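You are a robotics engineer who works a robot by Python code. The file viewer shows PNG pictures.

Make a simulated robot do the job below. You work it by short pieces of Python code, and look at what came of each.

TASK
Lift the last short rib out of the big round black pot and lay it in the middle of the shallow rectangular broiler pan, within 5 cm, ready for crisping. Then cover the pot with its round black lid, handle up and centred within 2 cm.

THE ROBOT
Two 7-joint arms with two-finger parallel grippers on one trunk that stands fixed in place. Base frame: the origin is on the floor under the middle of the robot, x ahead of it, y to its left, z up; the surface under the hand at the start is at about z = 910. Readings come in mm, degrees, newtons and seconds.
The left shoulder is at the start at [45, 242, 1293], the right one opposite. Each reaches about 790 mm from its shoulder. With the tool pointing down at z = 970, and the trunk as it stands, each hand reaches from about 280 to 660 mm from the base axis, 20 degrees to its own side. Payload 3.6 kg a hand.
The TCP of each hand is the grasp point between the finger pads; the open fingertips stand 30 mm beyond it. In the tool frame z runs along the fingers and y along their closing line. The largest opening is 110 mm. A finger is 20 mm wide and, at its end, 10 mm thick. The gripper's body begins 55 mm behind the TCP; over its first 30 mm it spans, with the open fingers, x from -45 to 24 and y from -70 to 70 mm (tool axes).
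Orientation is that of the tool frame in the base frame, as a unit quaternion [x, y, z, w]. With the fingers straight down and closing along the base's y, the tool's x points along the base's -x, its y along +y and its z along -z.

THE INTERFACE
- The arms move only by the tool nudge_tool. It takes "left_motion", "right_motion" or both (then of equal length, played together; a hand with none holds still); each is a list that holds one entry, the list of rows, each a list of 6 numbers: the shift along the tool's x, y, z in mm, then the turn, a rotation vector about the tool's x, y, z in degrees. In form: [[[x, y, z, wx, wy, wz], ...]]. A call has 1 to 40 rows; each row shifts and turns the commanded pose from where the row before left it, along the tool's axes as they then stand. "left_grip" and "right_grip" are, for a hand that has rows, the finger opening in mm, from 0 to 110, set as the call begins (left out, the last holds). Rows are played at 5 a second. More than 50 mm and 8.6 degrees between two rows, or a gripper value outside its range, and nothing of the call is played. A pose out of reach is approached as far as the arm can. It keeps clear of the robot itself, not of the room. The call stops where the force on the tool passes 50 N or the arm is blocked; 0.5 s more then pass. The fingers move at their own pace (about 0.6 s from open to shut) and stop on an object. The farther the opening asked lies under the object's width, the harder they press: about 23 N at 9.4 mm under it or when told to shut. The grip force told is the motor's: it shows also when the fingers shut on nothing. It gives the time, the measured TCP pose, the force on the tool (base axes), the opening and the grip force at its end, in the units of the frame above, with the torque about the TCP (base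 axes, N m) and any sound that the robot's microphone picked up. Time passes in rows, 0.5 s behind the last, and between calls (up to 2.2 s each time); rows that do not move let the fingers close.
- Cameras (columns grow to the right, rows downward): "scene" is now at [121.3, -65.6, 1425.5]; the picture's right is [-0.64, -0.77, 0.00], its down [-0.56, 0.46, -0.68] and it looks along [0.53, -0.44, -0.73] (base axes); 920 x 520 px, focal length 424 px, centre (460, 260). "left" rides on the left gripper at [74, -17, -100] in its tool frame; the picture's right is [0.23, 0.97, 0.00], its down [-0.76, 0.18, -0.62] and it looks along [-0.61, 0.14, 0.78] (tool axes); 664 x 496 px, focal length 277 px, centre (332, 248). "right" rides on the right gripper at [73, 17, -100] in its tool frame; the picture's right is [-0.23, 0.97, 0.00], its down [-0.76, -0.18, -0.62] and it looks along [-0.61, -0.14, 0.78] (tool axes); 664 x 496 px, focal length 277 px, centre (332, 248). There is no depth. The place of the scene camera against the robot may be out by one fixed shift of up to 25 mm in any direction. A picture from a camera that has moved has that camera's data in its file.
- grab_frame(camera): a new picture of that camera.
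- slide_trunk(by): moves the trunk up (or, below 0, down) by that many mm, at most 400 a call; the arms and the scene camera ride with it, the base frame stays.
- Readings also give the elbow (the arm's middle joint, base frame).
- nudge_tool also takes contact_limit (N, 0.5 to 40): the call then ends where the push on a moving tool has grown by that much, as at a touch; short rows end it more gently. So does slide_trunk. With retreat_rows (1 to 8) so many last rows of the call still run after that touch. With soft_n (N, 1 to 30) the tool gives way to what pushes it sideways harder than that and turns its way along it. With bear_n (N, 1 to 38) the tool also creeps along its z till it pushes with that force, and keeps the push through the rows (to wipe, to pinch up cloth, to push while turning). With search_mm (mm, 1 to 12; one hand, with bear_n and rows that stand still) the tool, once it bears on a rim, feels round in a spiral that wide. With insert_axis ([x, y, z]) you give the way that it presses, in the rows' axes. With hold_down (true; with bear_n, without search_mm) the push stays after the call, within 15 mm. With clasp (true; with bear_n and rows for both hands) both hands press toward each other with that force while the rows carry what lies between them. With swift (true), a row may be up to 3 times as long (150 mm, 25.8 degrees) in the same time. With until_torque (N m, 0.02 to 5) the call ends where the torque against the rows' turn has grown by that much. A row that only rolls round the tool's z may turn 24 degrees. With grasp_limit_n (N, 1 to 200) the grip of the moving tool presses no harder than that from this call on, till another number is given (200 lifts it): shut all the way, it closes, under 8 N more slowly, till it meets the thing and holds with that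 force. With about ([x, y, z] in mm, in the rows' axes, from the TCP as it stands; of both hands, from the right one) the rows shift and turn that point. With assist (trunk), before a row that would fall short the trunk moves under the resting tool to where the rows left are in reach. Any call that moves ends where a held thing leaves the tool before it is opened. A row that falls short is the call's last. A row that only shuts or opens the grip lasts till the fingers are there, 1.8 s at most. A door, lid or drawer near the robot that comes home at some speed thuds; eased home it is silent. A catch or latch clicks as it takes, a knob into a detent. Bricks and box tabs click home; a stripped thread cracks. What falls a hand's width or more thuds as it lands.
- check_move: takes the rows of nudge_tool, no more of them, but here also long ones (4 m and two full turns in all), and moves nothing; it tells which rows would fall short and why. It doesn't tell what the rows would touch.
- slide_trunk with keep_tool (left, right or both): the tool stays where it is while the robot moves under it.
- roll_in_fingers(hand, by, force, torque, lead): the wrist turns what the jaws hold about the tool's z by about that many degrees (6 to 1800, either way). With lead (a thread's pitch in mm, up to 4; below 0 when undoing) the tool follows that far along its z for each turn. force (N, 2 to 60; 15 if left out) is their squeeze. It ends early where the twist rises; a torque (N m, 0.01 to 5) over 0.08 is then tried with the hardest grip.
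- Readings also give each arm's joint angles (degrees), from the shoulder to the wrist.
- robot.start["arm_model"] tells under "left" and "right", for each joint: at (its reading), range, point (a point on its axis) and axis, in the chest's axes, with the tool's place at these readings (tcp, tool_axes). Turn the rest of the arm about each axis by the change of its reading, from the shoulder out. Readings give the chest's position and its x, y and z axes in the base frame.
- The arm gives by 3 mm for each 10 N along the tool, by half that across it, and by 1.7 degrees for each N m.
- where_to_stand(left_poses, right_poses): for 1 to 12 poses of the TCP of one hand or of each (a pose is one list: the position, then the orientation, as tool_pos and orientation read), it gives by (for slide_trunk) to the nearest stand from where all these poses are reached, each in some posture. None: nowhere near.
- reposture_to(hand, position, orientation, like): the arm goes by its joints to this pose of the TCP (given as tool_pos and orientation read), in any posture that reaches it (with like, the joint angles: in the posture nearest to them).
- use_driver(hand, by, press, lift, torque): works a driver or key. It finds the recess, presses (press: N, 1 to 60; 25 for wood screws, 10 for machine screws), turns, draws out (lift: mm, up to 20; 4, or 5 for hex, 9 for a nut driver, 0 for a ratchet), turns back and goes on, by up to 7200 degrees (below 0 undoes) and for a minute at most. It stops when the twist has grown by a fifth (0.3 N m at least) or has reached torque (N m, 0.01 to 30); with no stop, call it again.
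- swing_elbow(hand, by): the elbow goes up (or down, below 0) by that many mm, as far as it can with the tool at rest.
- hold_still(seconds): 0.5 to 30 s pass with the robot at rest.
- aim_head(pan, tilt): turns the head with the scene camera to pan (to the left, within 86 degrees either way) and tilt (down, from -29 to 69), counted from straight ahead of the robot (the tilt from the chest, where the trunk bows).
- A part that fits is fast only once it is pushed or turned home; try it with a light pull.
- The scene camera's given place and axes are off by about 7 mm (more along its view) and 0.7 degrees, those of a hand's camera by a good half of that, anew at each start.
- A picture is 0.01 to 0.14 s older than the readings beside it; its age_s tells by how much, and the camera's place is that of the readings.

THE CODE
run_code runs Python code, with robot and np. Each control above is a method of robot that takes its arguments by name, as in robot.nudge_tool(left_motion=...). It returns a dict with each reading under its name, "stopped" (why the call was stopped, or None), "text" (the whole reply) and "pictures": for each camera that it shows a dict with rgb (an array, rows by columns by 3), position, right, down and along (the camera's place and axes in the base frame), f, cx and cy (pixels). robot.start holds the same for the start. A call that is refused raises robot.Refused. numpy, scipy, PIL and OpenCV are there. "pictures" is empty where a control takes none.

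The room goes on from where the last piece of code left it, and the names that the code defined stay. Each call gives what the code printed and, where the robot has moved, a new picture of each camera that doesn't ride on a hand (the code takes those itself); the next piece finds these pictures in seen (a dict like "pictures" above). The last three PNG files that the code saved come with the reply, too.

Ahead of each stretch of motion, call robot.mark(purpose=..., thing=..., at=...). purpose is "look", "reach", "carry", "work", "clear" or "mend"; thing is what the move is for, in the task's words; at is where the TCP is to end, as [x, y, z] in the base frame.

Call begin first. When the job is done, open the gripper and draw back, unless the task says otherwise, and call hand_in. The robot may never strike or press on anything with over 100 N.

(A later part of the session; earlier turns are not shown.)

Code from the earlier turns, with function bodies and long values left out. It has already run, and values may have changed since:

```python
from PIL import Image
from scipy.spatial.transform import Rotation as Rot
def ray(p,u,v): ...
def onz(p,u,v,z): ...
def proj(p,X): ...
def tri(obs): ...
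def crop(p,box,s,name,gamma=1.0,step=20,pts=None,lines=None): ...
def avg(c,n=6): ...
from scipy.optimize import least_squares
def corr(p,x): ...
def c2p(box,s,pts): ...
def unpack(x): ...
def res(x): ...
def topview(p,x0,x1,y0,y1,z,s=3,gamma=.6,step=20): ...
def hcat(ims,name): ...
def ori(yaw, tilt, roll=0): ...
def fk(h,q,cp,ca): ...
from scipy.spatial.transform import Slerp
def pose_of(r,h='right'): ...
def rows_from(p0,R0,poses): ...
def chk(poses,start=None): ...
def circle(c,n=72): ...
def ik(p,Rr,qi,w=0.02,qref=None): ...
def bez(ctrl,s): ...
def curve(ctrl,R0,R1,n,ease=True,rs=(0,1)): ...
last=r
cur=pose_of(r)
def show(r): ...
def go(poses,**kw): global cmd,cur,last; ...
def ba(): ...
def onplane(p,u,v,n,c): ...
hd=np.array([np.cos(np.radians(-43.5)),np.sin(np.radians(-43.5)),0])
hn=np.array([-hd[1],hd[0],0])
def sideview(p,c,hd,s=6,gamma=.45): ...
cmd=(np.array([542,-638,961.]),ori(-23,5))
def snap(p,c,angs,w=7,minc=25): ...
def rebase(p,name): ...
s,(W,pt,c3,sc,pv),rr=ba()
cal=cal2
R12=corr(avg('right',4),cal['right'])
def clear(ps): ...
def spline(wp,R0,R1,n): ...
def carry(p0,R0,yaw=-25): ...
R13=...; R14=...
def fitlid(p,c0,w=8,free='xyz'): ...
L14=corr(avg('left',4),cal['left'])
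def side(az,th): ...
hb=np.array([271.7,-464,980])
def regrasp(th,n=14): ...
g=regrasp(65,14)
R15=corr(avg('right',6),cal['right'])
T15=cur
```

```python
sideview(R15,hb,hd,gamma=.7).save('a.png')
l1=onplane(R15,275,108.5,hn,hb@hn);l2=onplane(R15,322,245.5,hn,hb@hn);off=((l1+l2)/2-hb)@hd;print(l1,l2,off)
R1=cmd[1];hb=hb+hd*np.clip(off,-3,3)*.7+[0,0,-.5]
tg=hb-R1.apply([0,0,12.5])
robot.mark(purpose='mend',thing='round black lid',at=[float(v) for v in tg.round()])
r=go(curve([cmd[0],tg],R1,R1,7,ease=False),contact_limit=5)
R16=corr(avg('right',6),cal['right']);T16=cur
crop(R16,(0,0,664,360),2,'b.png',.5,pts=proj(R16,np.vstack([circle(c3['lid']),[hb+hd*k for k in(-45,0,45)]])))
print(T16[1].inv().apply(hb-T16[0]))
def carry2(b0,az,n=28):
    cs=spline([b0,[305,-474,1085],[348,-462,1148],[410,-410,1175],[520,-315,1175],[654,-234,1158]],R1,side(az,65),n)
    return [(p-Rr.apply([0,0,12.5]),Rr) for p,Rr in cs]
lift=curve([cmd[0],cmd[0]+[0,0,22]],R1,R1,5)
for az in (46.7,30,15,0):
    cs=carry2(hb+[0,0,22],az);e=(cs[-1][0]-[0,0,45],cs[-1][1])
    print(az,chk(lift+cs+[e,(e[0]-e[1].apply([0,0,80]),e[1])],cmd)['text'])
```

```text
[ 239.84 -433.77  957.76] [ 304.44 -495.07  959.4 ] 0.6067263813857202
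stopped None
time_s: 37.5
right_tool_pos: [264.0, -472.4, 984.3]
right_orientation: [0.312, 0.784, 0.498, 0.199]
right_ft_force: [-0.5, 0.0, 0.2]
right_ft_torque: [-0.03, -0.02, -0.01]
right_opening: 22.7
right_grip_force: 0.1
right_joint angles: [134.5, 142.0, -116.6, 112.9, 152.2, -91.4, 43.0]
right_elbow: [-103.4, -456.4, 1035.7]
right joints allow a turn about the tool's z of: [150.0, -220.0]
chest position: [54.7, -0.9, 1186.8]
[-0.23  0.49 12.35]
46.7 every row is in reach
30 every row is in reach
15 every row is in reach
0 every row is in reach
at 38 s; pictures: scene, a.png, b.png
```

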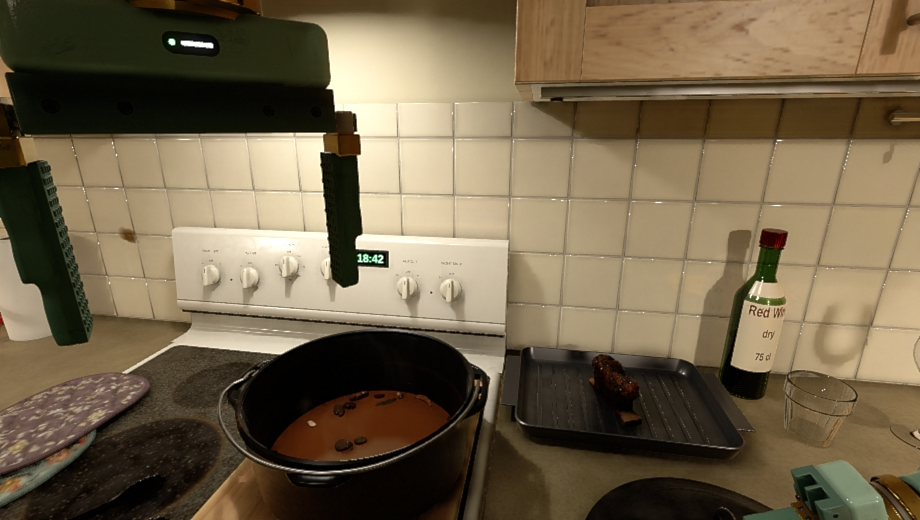

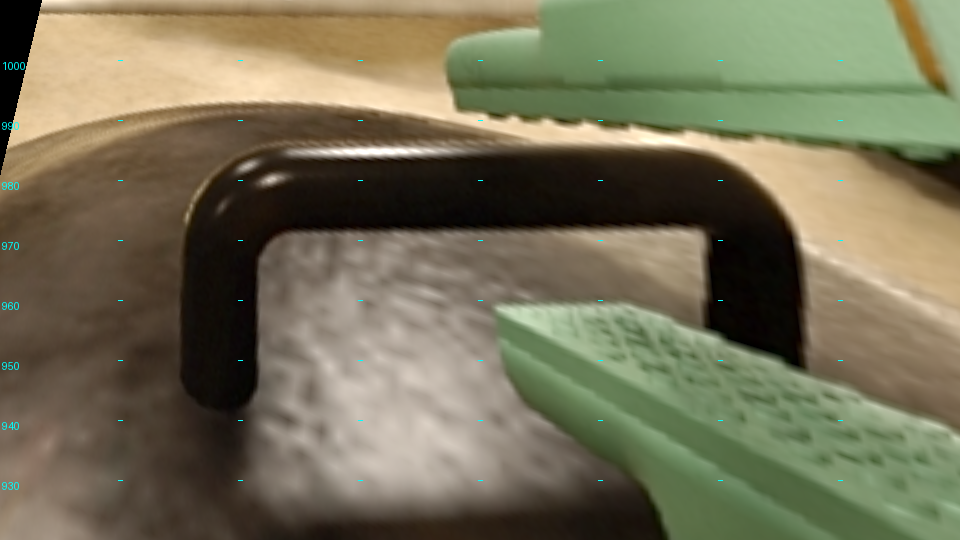

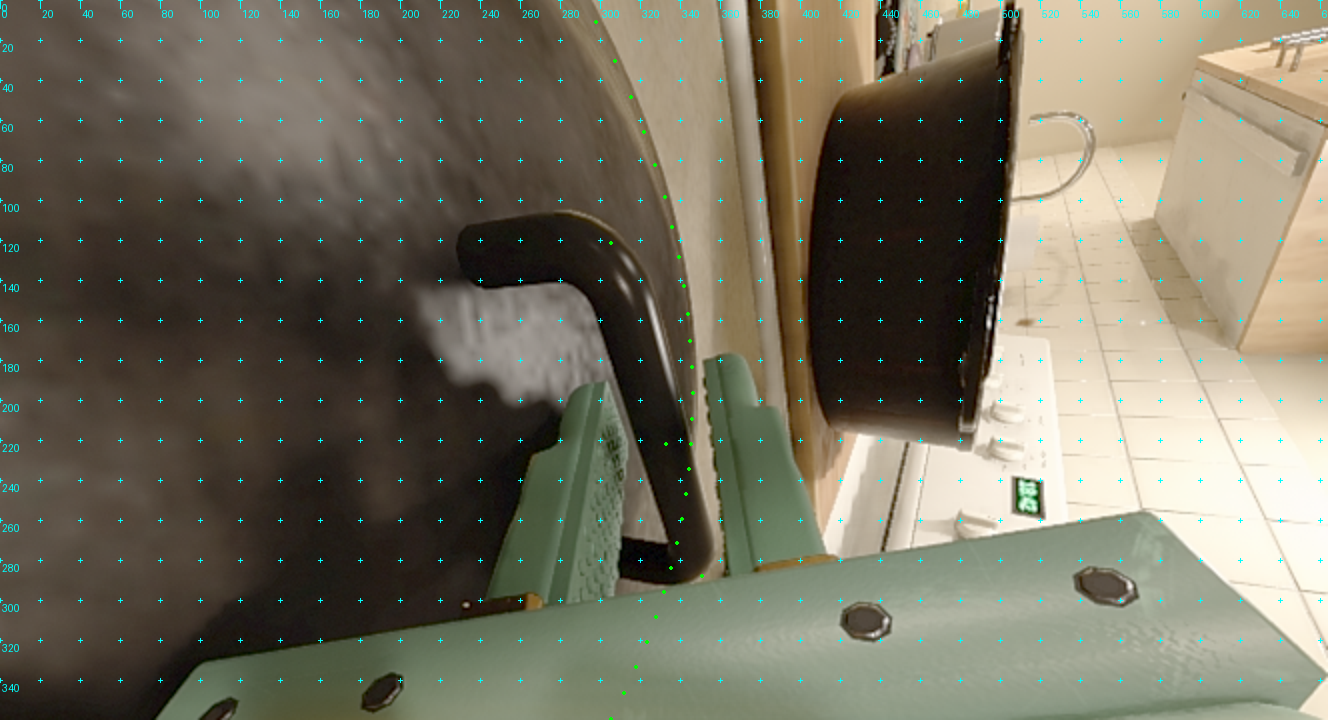

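```python
r=go([cmd,cmd],right_grip=0)
R17=corr(avg('right',4),cal['right']);T17=cur
robot.mark(purpose='carry',thing='round black lid',at=[644,-239,1120])
r=go(lift+[lift[-1]]*2)
R18=corr(avg('right',4),cal['right']);T18=cur
lid_t=T17[1].inv().apply(np.vstack([circle(c3['lid']),[hb+hd*k for k in(-45,0,45)]])-T17[0])
crop(R17,(0,0,664,360),2,'a.png',.5,pts=proj(R17,T17[0]+T17[1].apply(lid_t)))
crop(R18,(0,0,664,360),2,'b.png',.5,pts=proj(R18,T18[0]+T18[1].apply(lid_t)))
```

```text
stopped None
time_s: 38.2
right_tool_pos: [262.6, -473.4, 985.3]
right_orientation: [0.31, 0.785, 0.497, 0.201]
right_ft_force: [0.0, -0.8, -0.8]
right_mean force: [-0.1, 0.11, -0.19]
right_ft_torque: [-0.12, -0.13, 0.09]
right_opening: 12.9
right_grip_force: 23.3
right_joint angles: [134.6, 142.0, -116.6, 112.7, 152.3, -91.7, 42.6]
right_elbow: [-106.9, -452.4, 1037.0]
right joints allow a turn about the tool's z of: [150.0, -220.0]
chest position: [54.6, -0.9, 1186.8]
stopped None
time_s: 40.0
right_tool_pos: [263.9, -475.1, 1007.7]
right_orientation: [0.311, 0.782, 0.502, 0.198]
right_ft_force: [-0.1, 0.0, -0.2]
right_mean force: [-0.86, 0.35, -4.78]
right_ft_torque: [0.01, -0.04, 0.02]
right_opening: 65.7
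right_grip_force: 0.0
right_joint angles: [133.7, 140.9, -113.0, 113.8, 154.8, -92.8, 46.3]
right_elbow: [-104.9, -456.4, 1041.9]
right joints allow a turn about the tool's z of: [140.0, -230.0]
chest position: [53.6, -1.3, 1185.6]
at 40 s; pictures: scene, a.png, b.png
```

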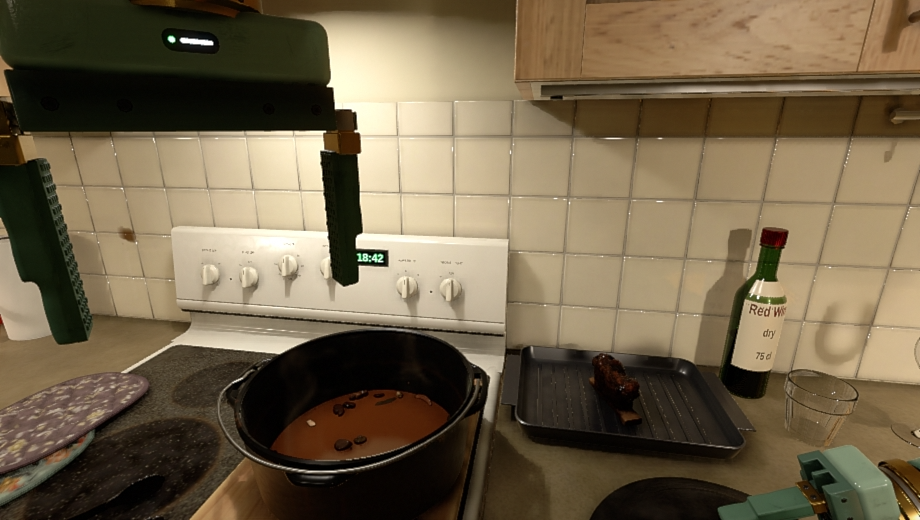

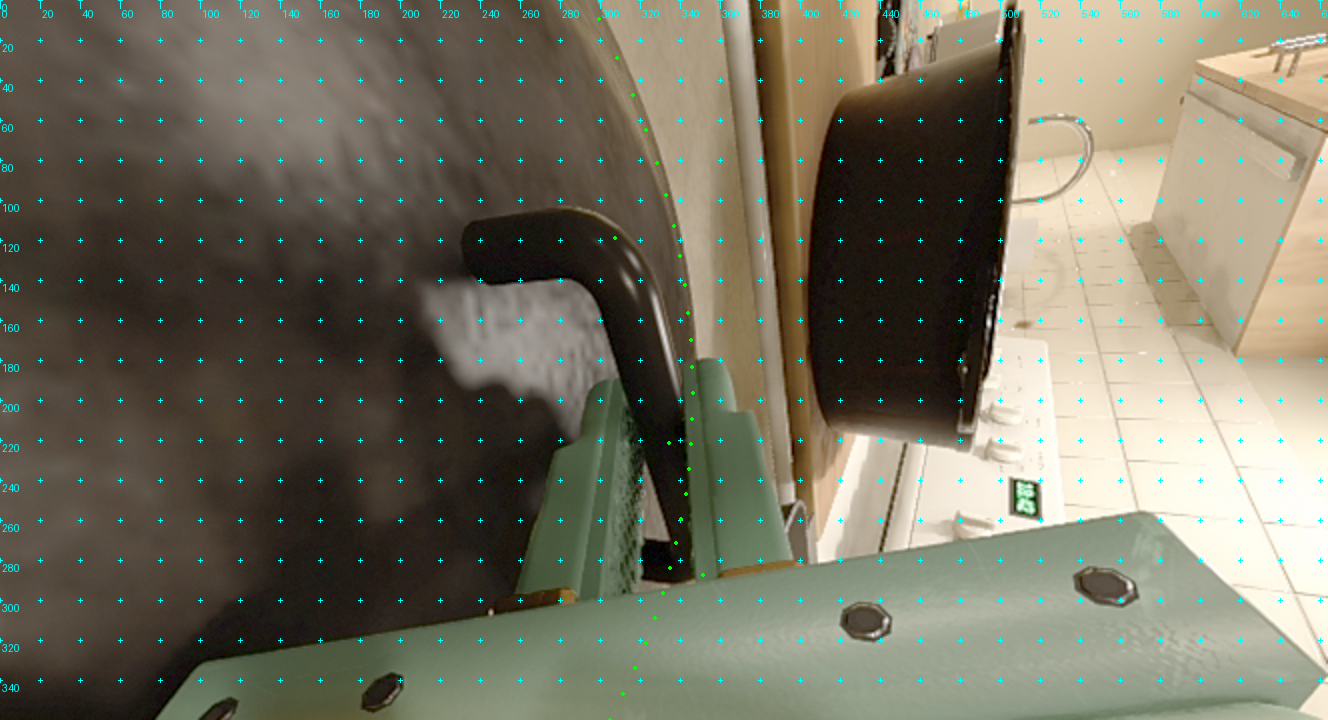

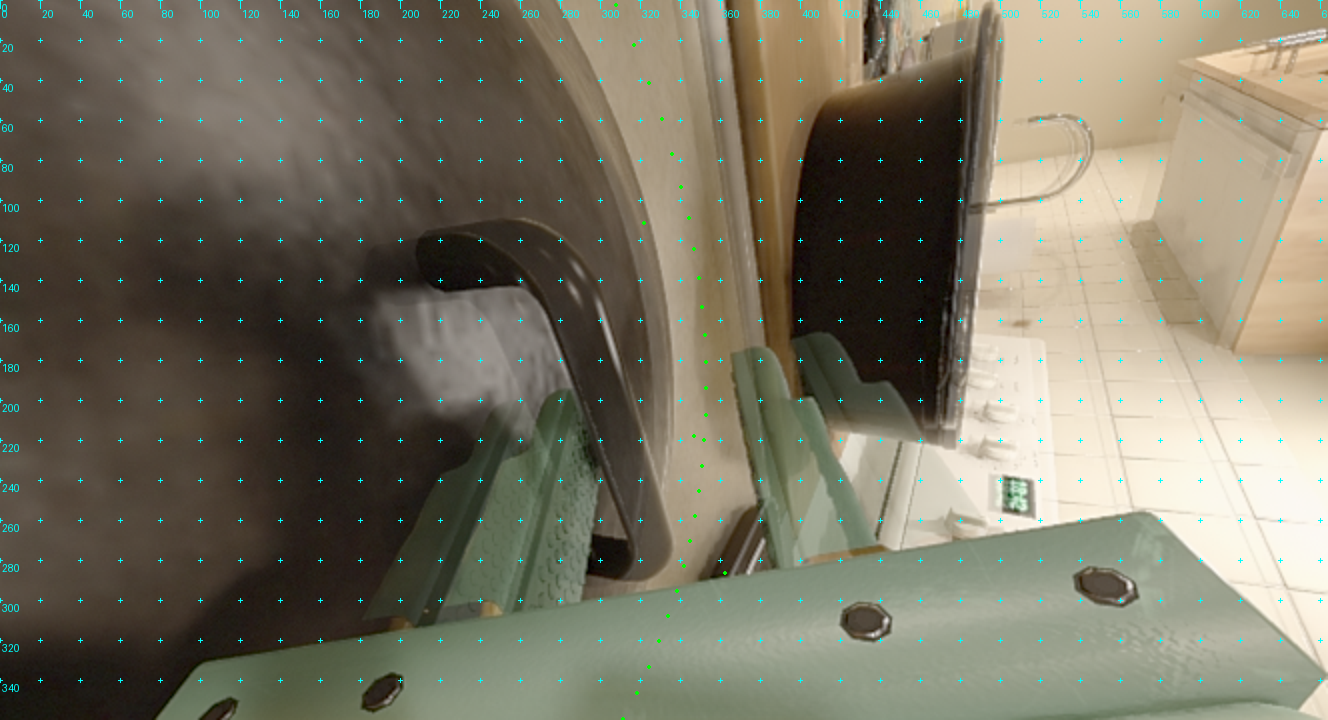

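```python
r=robot.grab_frame(camera='right');print(r['text'])
R19=corr(avg('right',4),cal['right'])
crop(R19,(0,0,664,360),2,'a.png',.5,pts=proj(R19,np.vstack([circle(c3['lid']),[hb+hd*k for k in(-45,0,45)]])))
L19=corr(avg('left',4),cal['left'])
crop(L19,(0,0,220,120),5,'b.png',.6,pts=proj(L19,circle(c3['lid'])))
r=robot.hold_still(seconds=0.5);show(r);last=r;cur=pose_of(r)
```

```text
taken
stopped None
time_s: 40.8
right_tool_pos: [264.1, -474.7, 1000.9]
right_orientation: [0.312, 0.785, 0.497, 0.196]
right_ft_force: [0.1, -0.2, -19.8]
right_mean force: [0.07, 0.17, -19.05]
right_ft_torque: [-0.27, 0.24, 0.0]
right_opening: 12.8
right_grip_force: 23.1
right_joint angles: [133.8, 141.0, -113.6, 114.0, 153.7, -92.6, 46.2]
right_elbow: [-104.9, -456.4, 1041.9]
chest position: [54.7, -2.9, 1185.2]
at 41 s; pictures: scene, a.png, b.png
```

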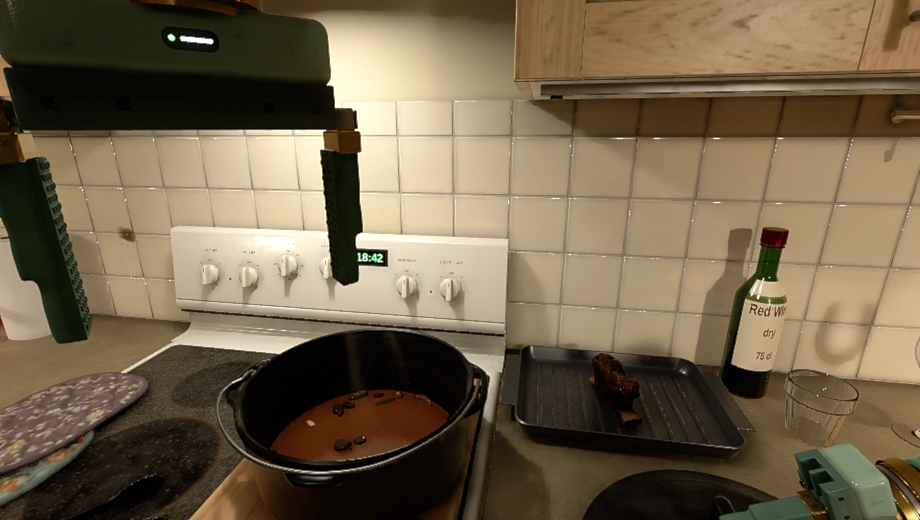

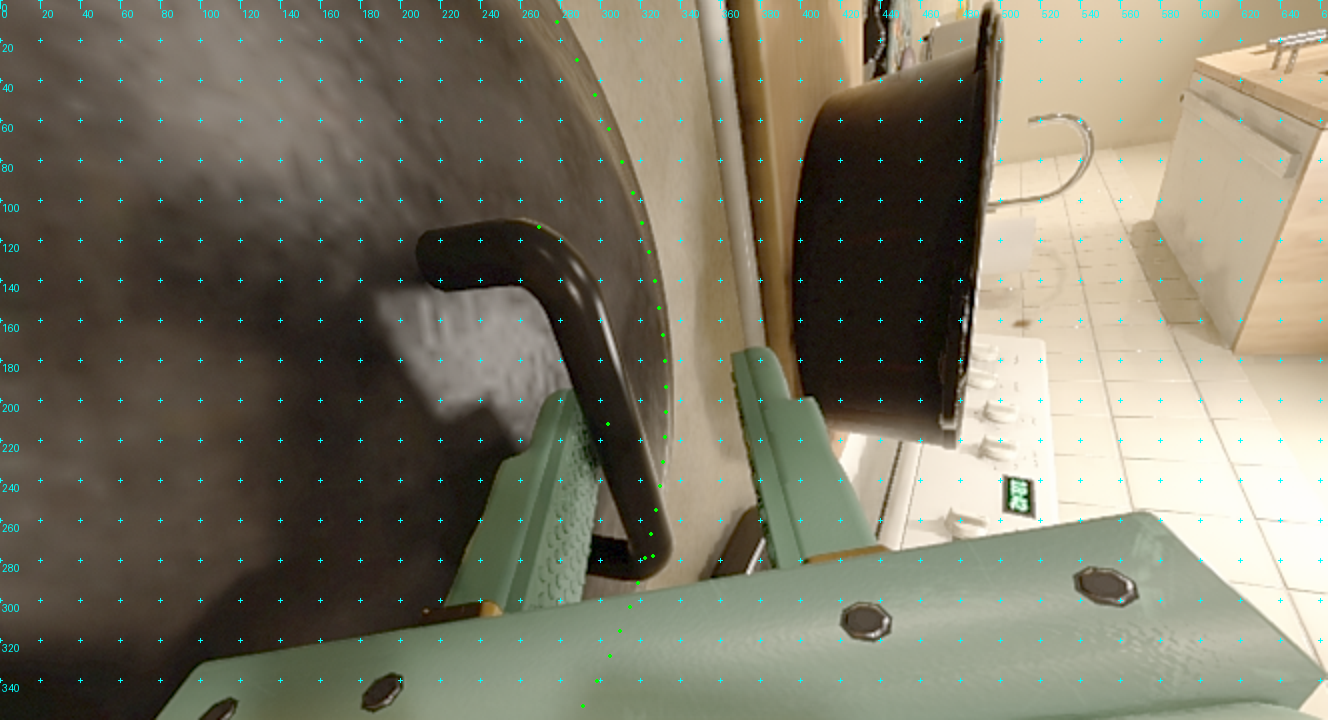

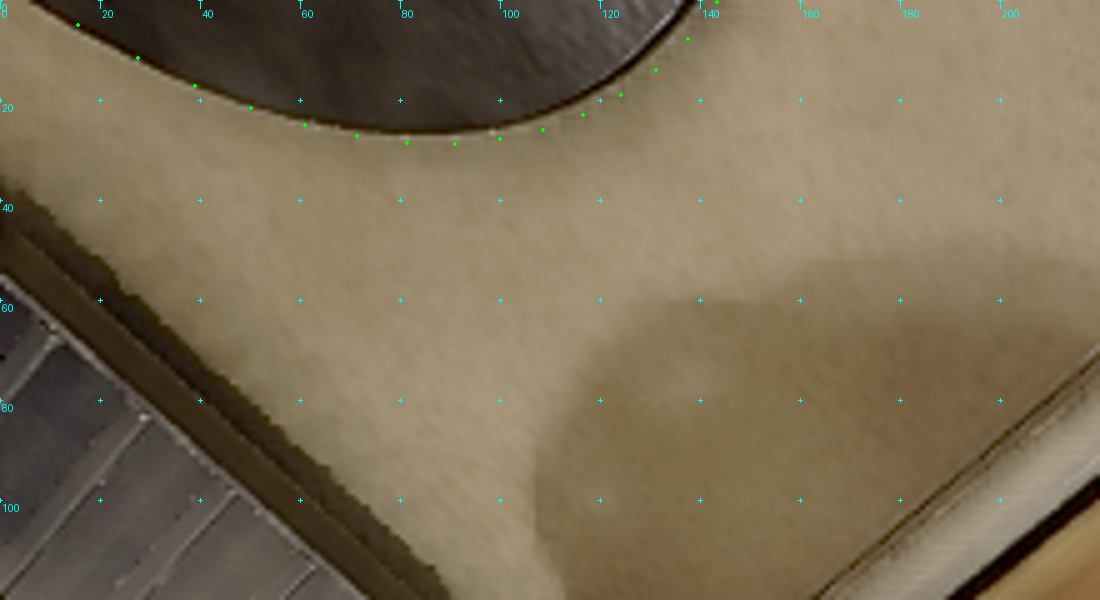

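```python
R20=corr(avg('right',4),cal['right']);T20=cur
def tview(p,T,name):
    X=T[0]+T[1].apply([[x,0,z] for z in (12,20,28) for x in (-30,0,30)])
    crop(p,(200,60,420,300),4,name,.5,10,pts=proj(p,X))
tview(R17,T17,'a.png');tview(R20,T20,'b.png')
hcat([Image.open('a.png'),Image.open('b.png')],'a.png')
L20=corr(avg('left',4),cal['left']);S20=corr(avg('scene',4),cal['scene'])
crop(R20,(0,0,664,360),2,'b.png',.5,pts=proj(R20,circle(c3['lid']+[0,0,13,0])))
crop(L20,(0,0,220,120),5,'c.png',.6,pts=proj(L20,circle(c3['lid']+[0,0,13,0])))
```

```text
at 41 s; pictures: a.png, b.png, c.png
```

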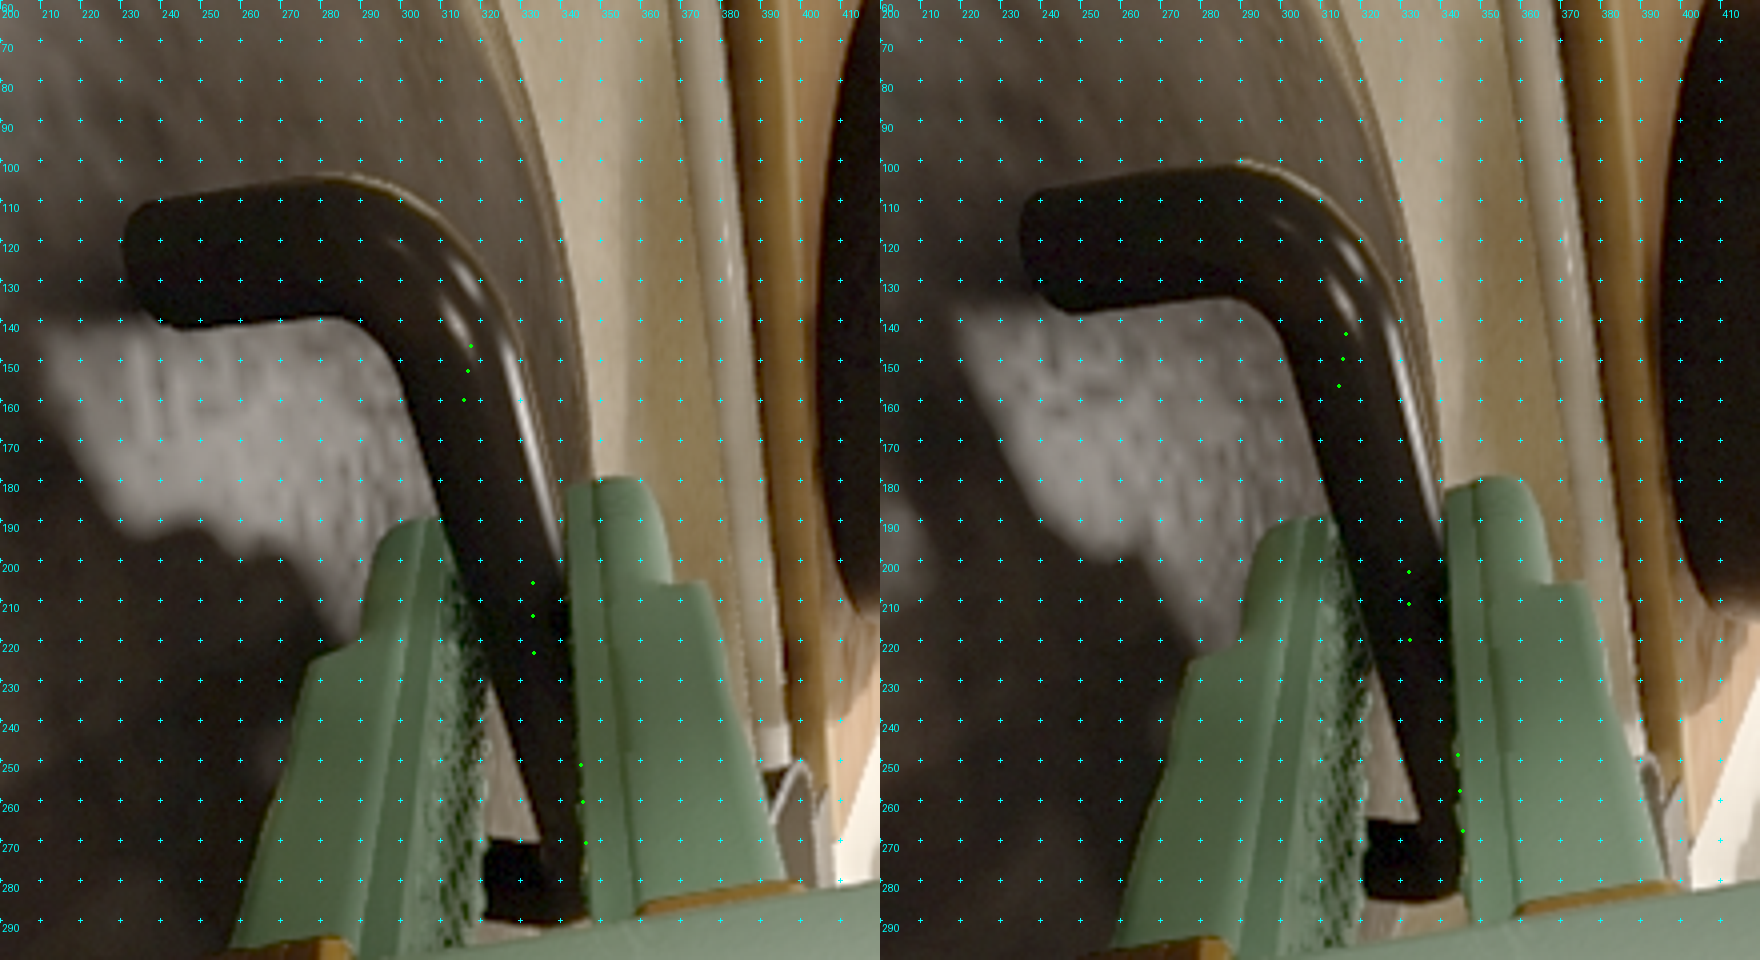

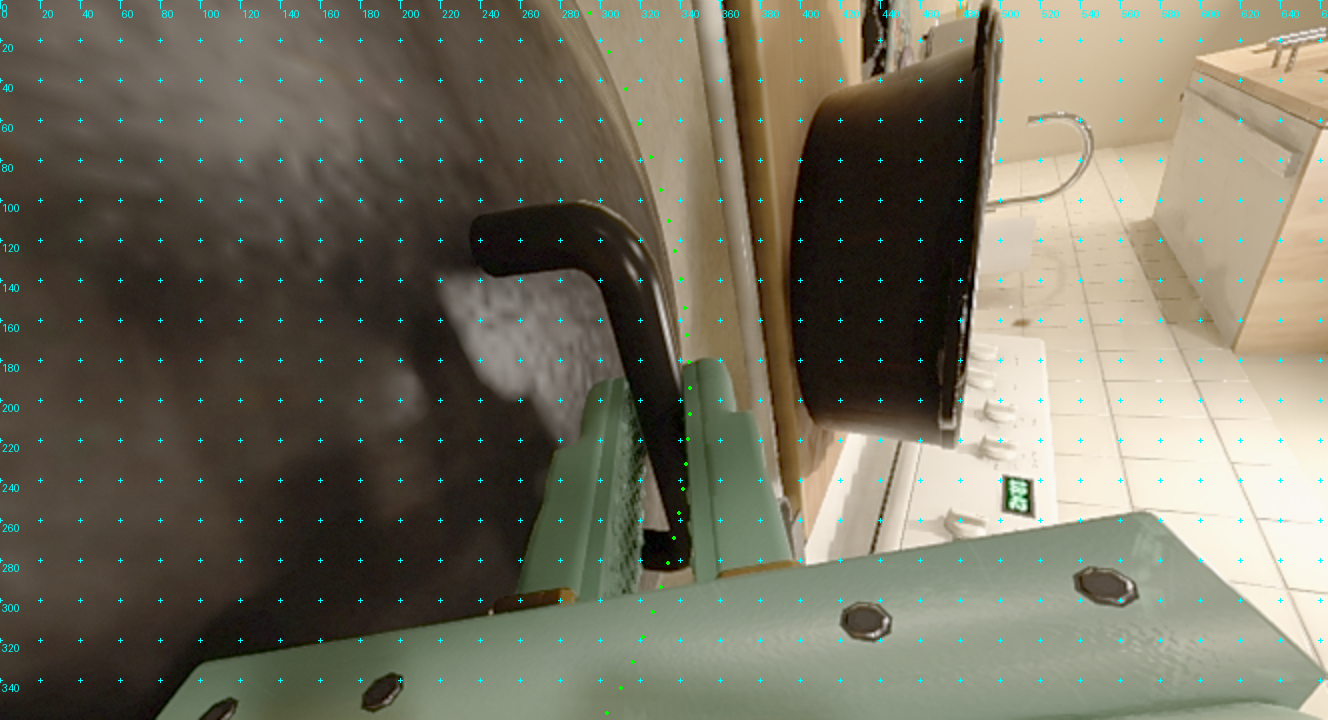

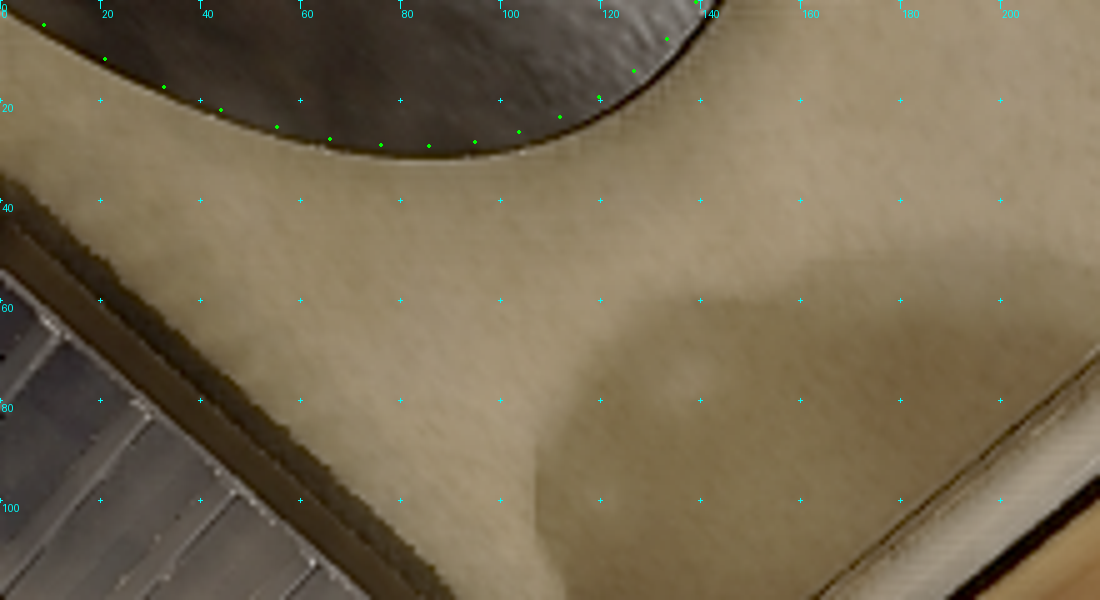

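```python
r=robot.hold_still(seconds=2);show(r);last=r;cur=pose_of(r)
R21=corr(avg('right',4),cal['right']);T21=cur
import cv2
def shift(p,q,box=(225,90,325,150)):
    a=np.float32(p['rgb'].mean(-1)[box[1]:box[3],box[0]:box[2]])**.5;b=np.float32(q['rgb'].mean(-1)[box[1]:box[3],box[0]:box[2]])**.5
    w=np.eye(2,3,dtype=np.float32)
    c,w=cv2.findTransformECC(a,b,w,cv2.MOTION_TRANSLATION,(3,100,1e-5),None,5);return c,w[:,2]
print(shift(R17,R20),shift(R20,R21))
tview(R20,T20,'a.png');tview(R21,T21,'b.png')
hcat([Image.open('a.png'),Image.open('b.png')],'a.png')
import os;os.remove('b.png')
```

```text
stopped None
time_s: 42.8
right_tool_pos: [264.2, -474.4, 1001.3]
right_orientation: [0.312, 0.785, 0.497, 0.196]
right_ft_force: [-0.2, 0.0, -25.7]
right_mean force: [-0.02, -0.06, -25.04]
right_ft_torque: [-0.3, 0.22, 0.02]
right_opening: 12.8
right_grip_force: 22.8
right_joint angles: [133.8, 141.0, -113.6, 114.0, 153.7, -92.5, 46.2]
right_elbow: [-105.3, -458.7, 1044.1]
chest position: [54.5, -2.6, 1185.3]
(0.9617696377206126, array([ 2.43, -4.06], dtype=float32)) (0.999457906604466, array([-0.05,  0.02], dtype=float32))
at 43 s; pictures: scene, a.png
```

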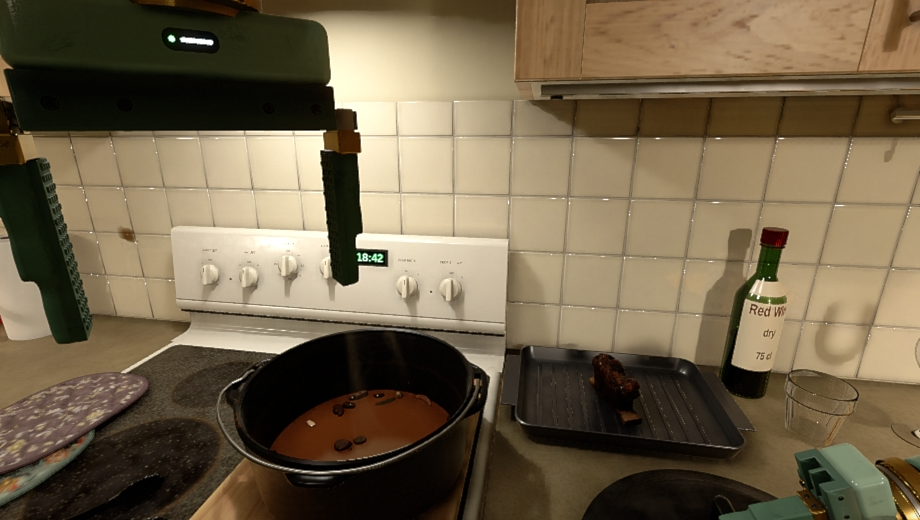

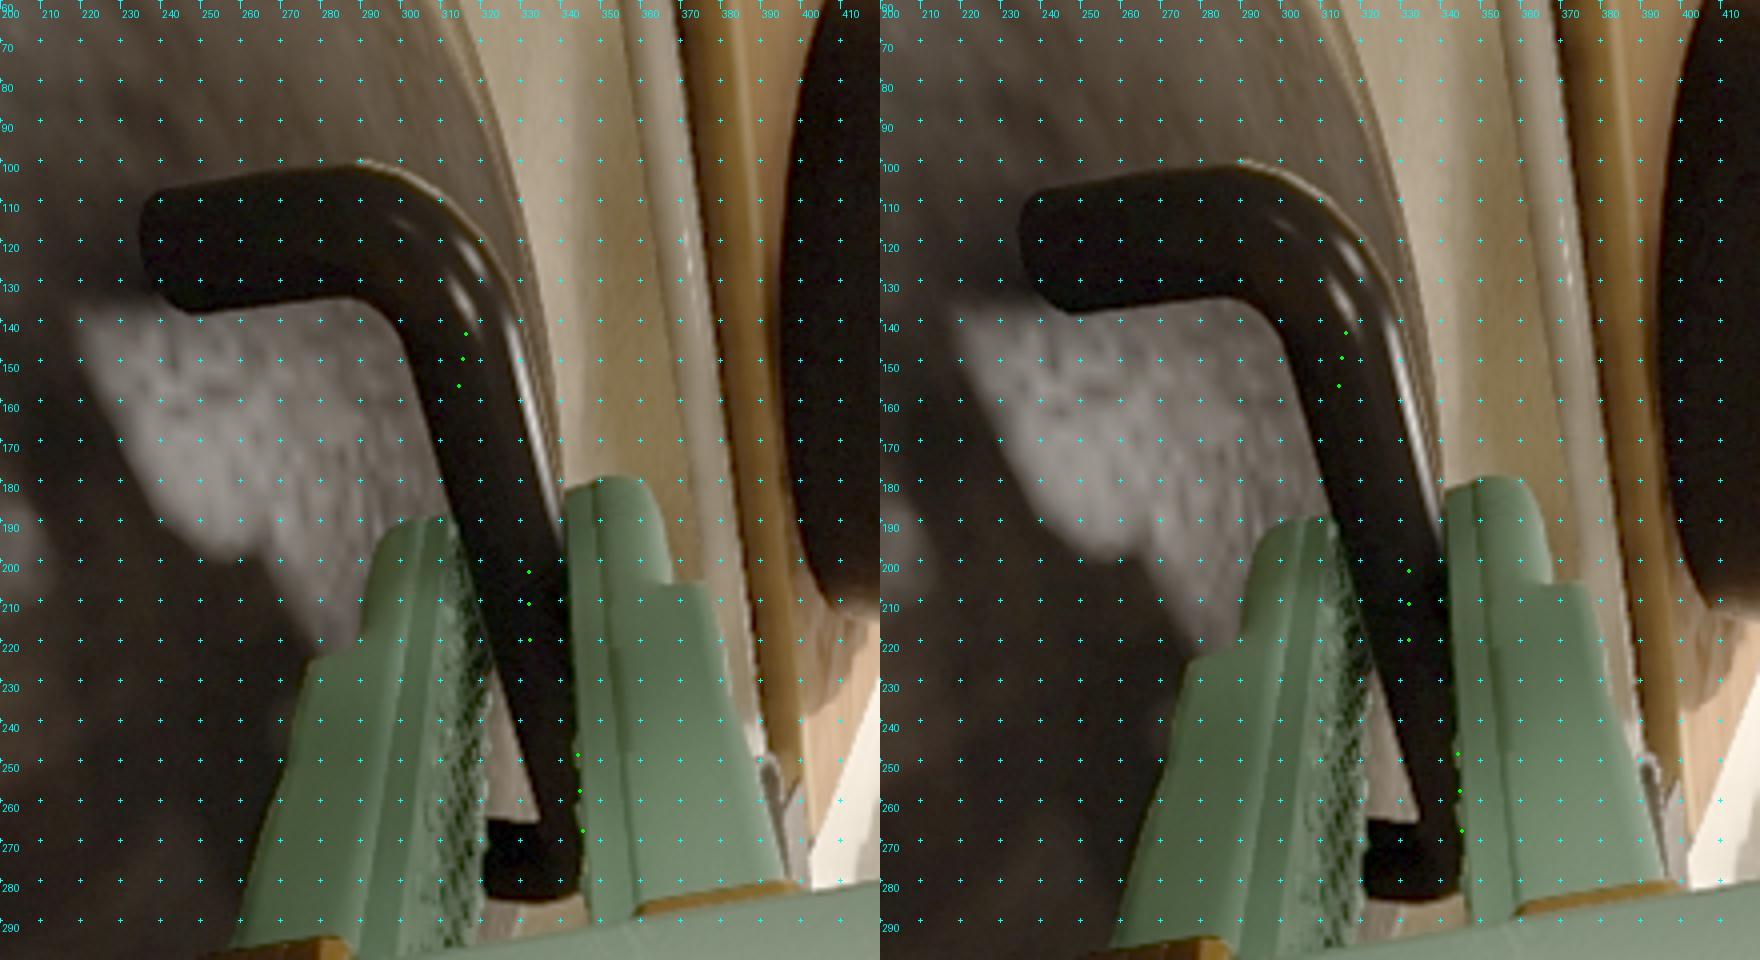

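```python
bt=np.array([0,0,16.5]);b0=cmd[0]+cmd[1].apply(bt);print(b0)
res_={}
for az in (30,20,10):
    bs=spline([b0,[303,-472,1085],[345,-460,1152],[410,-408,1178],[520,-315,1176],[654,-234,1156]],cmd[1],side(az,65),36)
    cs=[(p-Rr.apply(bt),Rr) for p,Rr in bs];e=(cs[-1][0]-[0,0,45],cs[-1][1])
    t=chk(cs+[e,(e[0]-e[1].apply([0,0,80]),e[1])],cmd)['text'];print(az,clear(bs),t);res_[az]=(cs,t)
cs,t=res_[20]
if t.startswith('every'):
    robot.mark(purpose='carry',thing='round black lid',at=[640,-239,1121])
    r=go(cs+[cs[-1]]*2)
    R22=corr(avg('right',4),cal['right']);L22=corr(avg('left',4),cal['left']);S22=corr(avg('scene',4),cal['scene']);T22=cur
    print(shift(R21,R22))
    crop(R22,(0,0,664,360),2,'a.png',.5,pts=proj(R22,circle(c3['pot'])))
    crop(L22,(60,80,360,330),4,'b.png',.6,pts=proj(L22,circle(c3['pot'])))
    crop(S22,(200,220,520,520),4,'c.png',.6,pts=proj(S22,circle(c3['pot'])))
```

```text
[ 274.49 -461.65  999.81]
30 (17, 54) every row is in reach
20 (17, 54) every row is in reach
10 (17, 54) every row is in reach
stopped None
time_s: 51.3
right_tool_pos: [639.7, -240.2, 1163.9]
right_orientation: [0.484, 0.692, 0.44, 0.306]
right_ft_force: [-0.8, 0.1, -26.1]
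right_mean force: [-0.11, 0.22, -25.28]
right_ft_torque: [-0.15, 0.42, 0.01]
right_opening: 12.8
right_grip_force: 23.1
right_joint angles: [112.6, 57.8, -96.3, 105.4, 69.2, -45.2, 148.5]
right_elbow: [257.5, -491.2, 1222.4]
right joints allow a turn about the tool's z of: [20.0, -350.0]
chest position: [56.9, 0.6, 1183.9]
(0.7898165651399888, array([ 0.86, -0.34], dtype=float32))
at 51 s; pictures: scene, a.png, b.png, c.png
```

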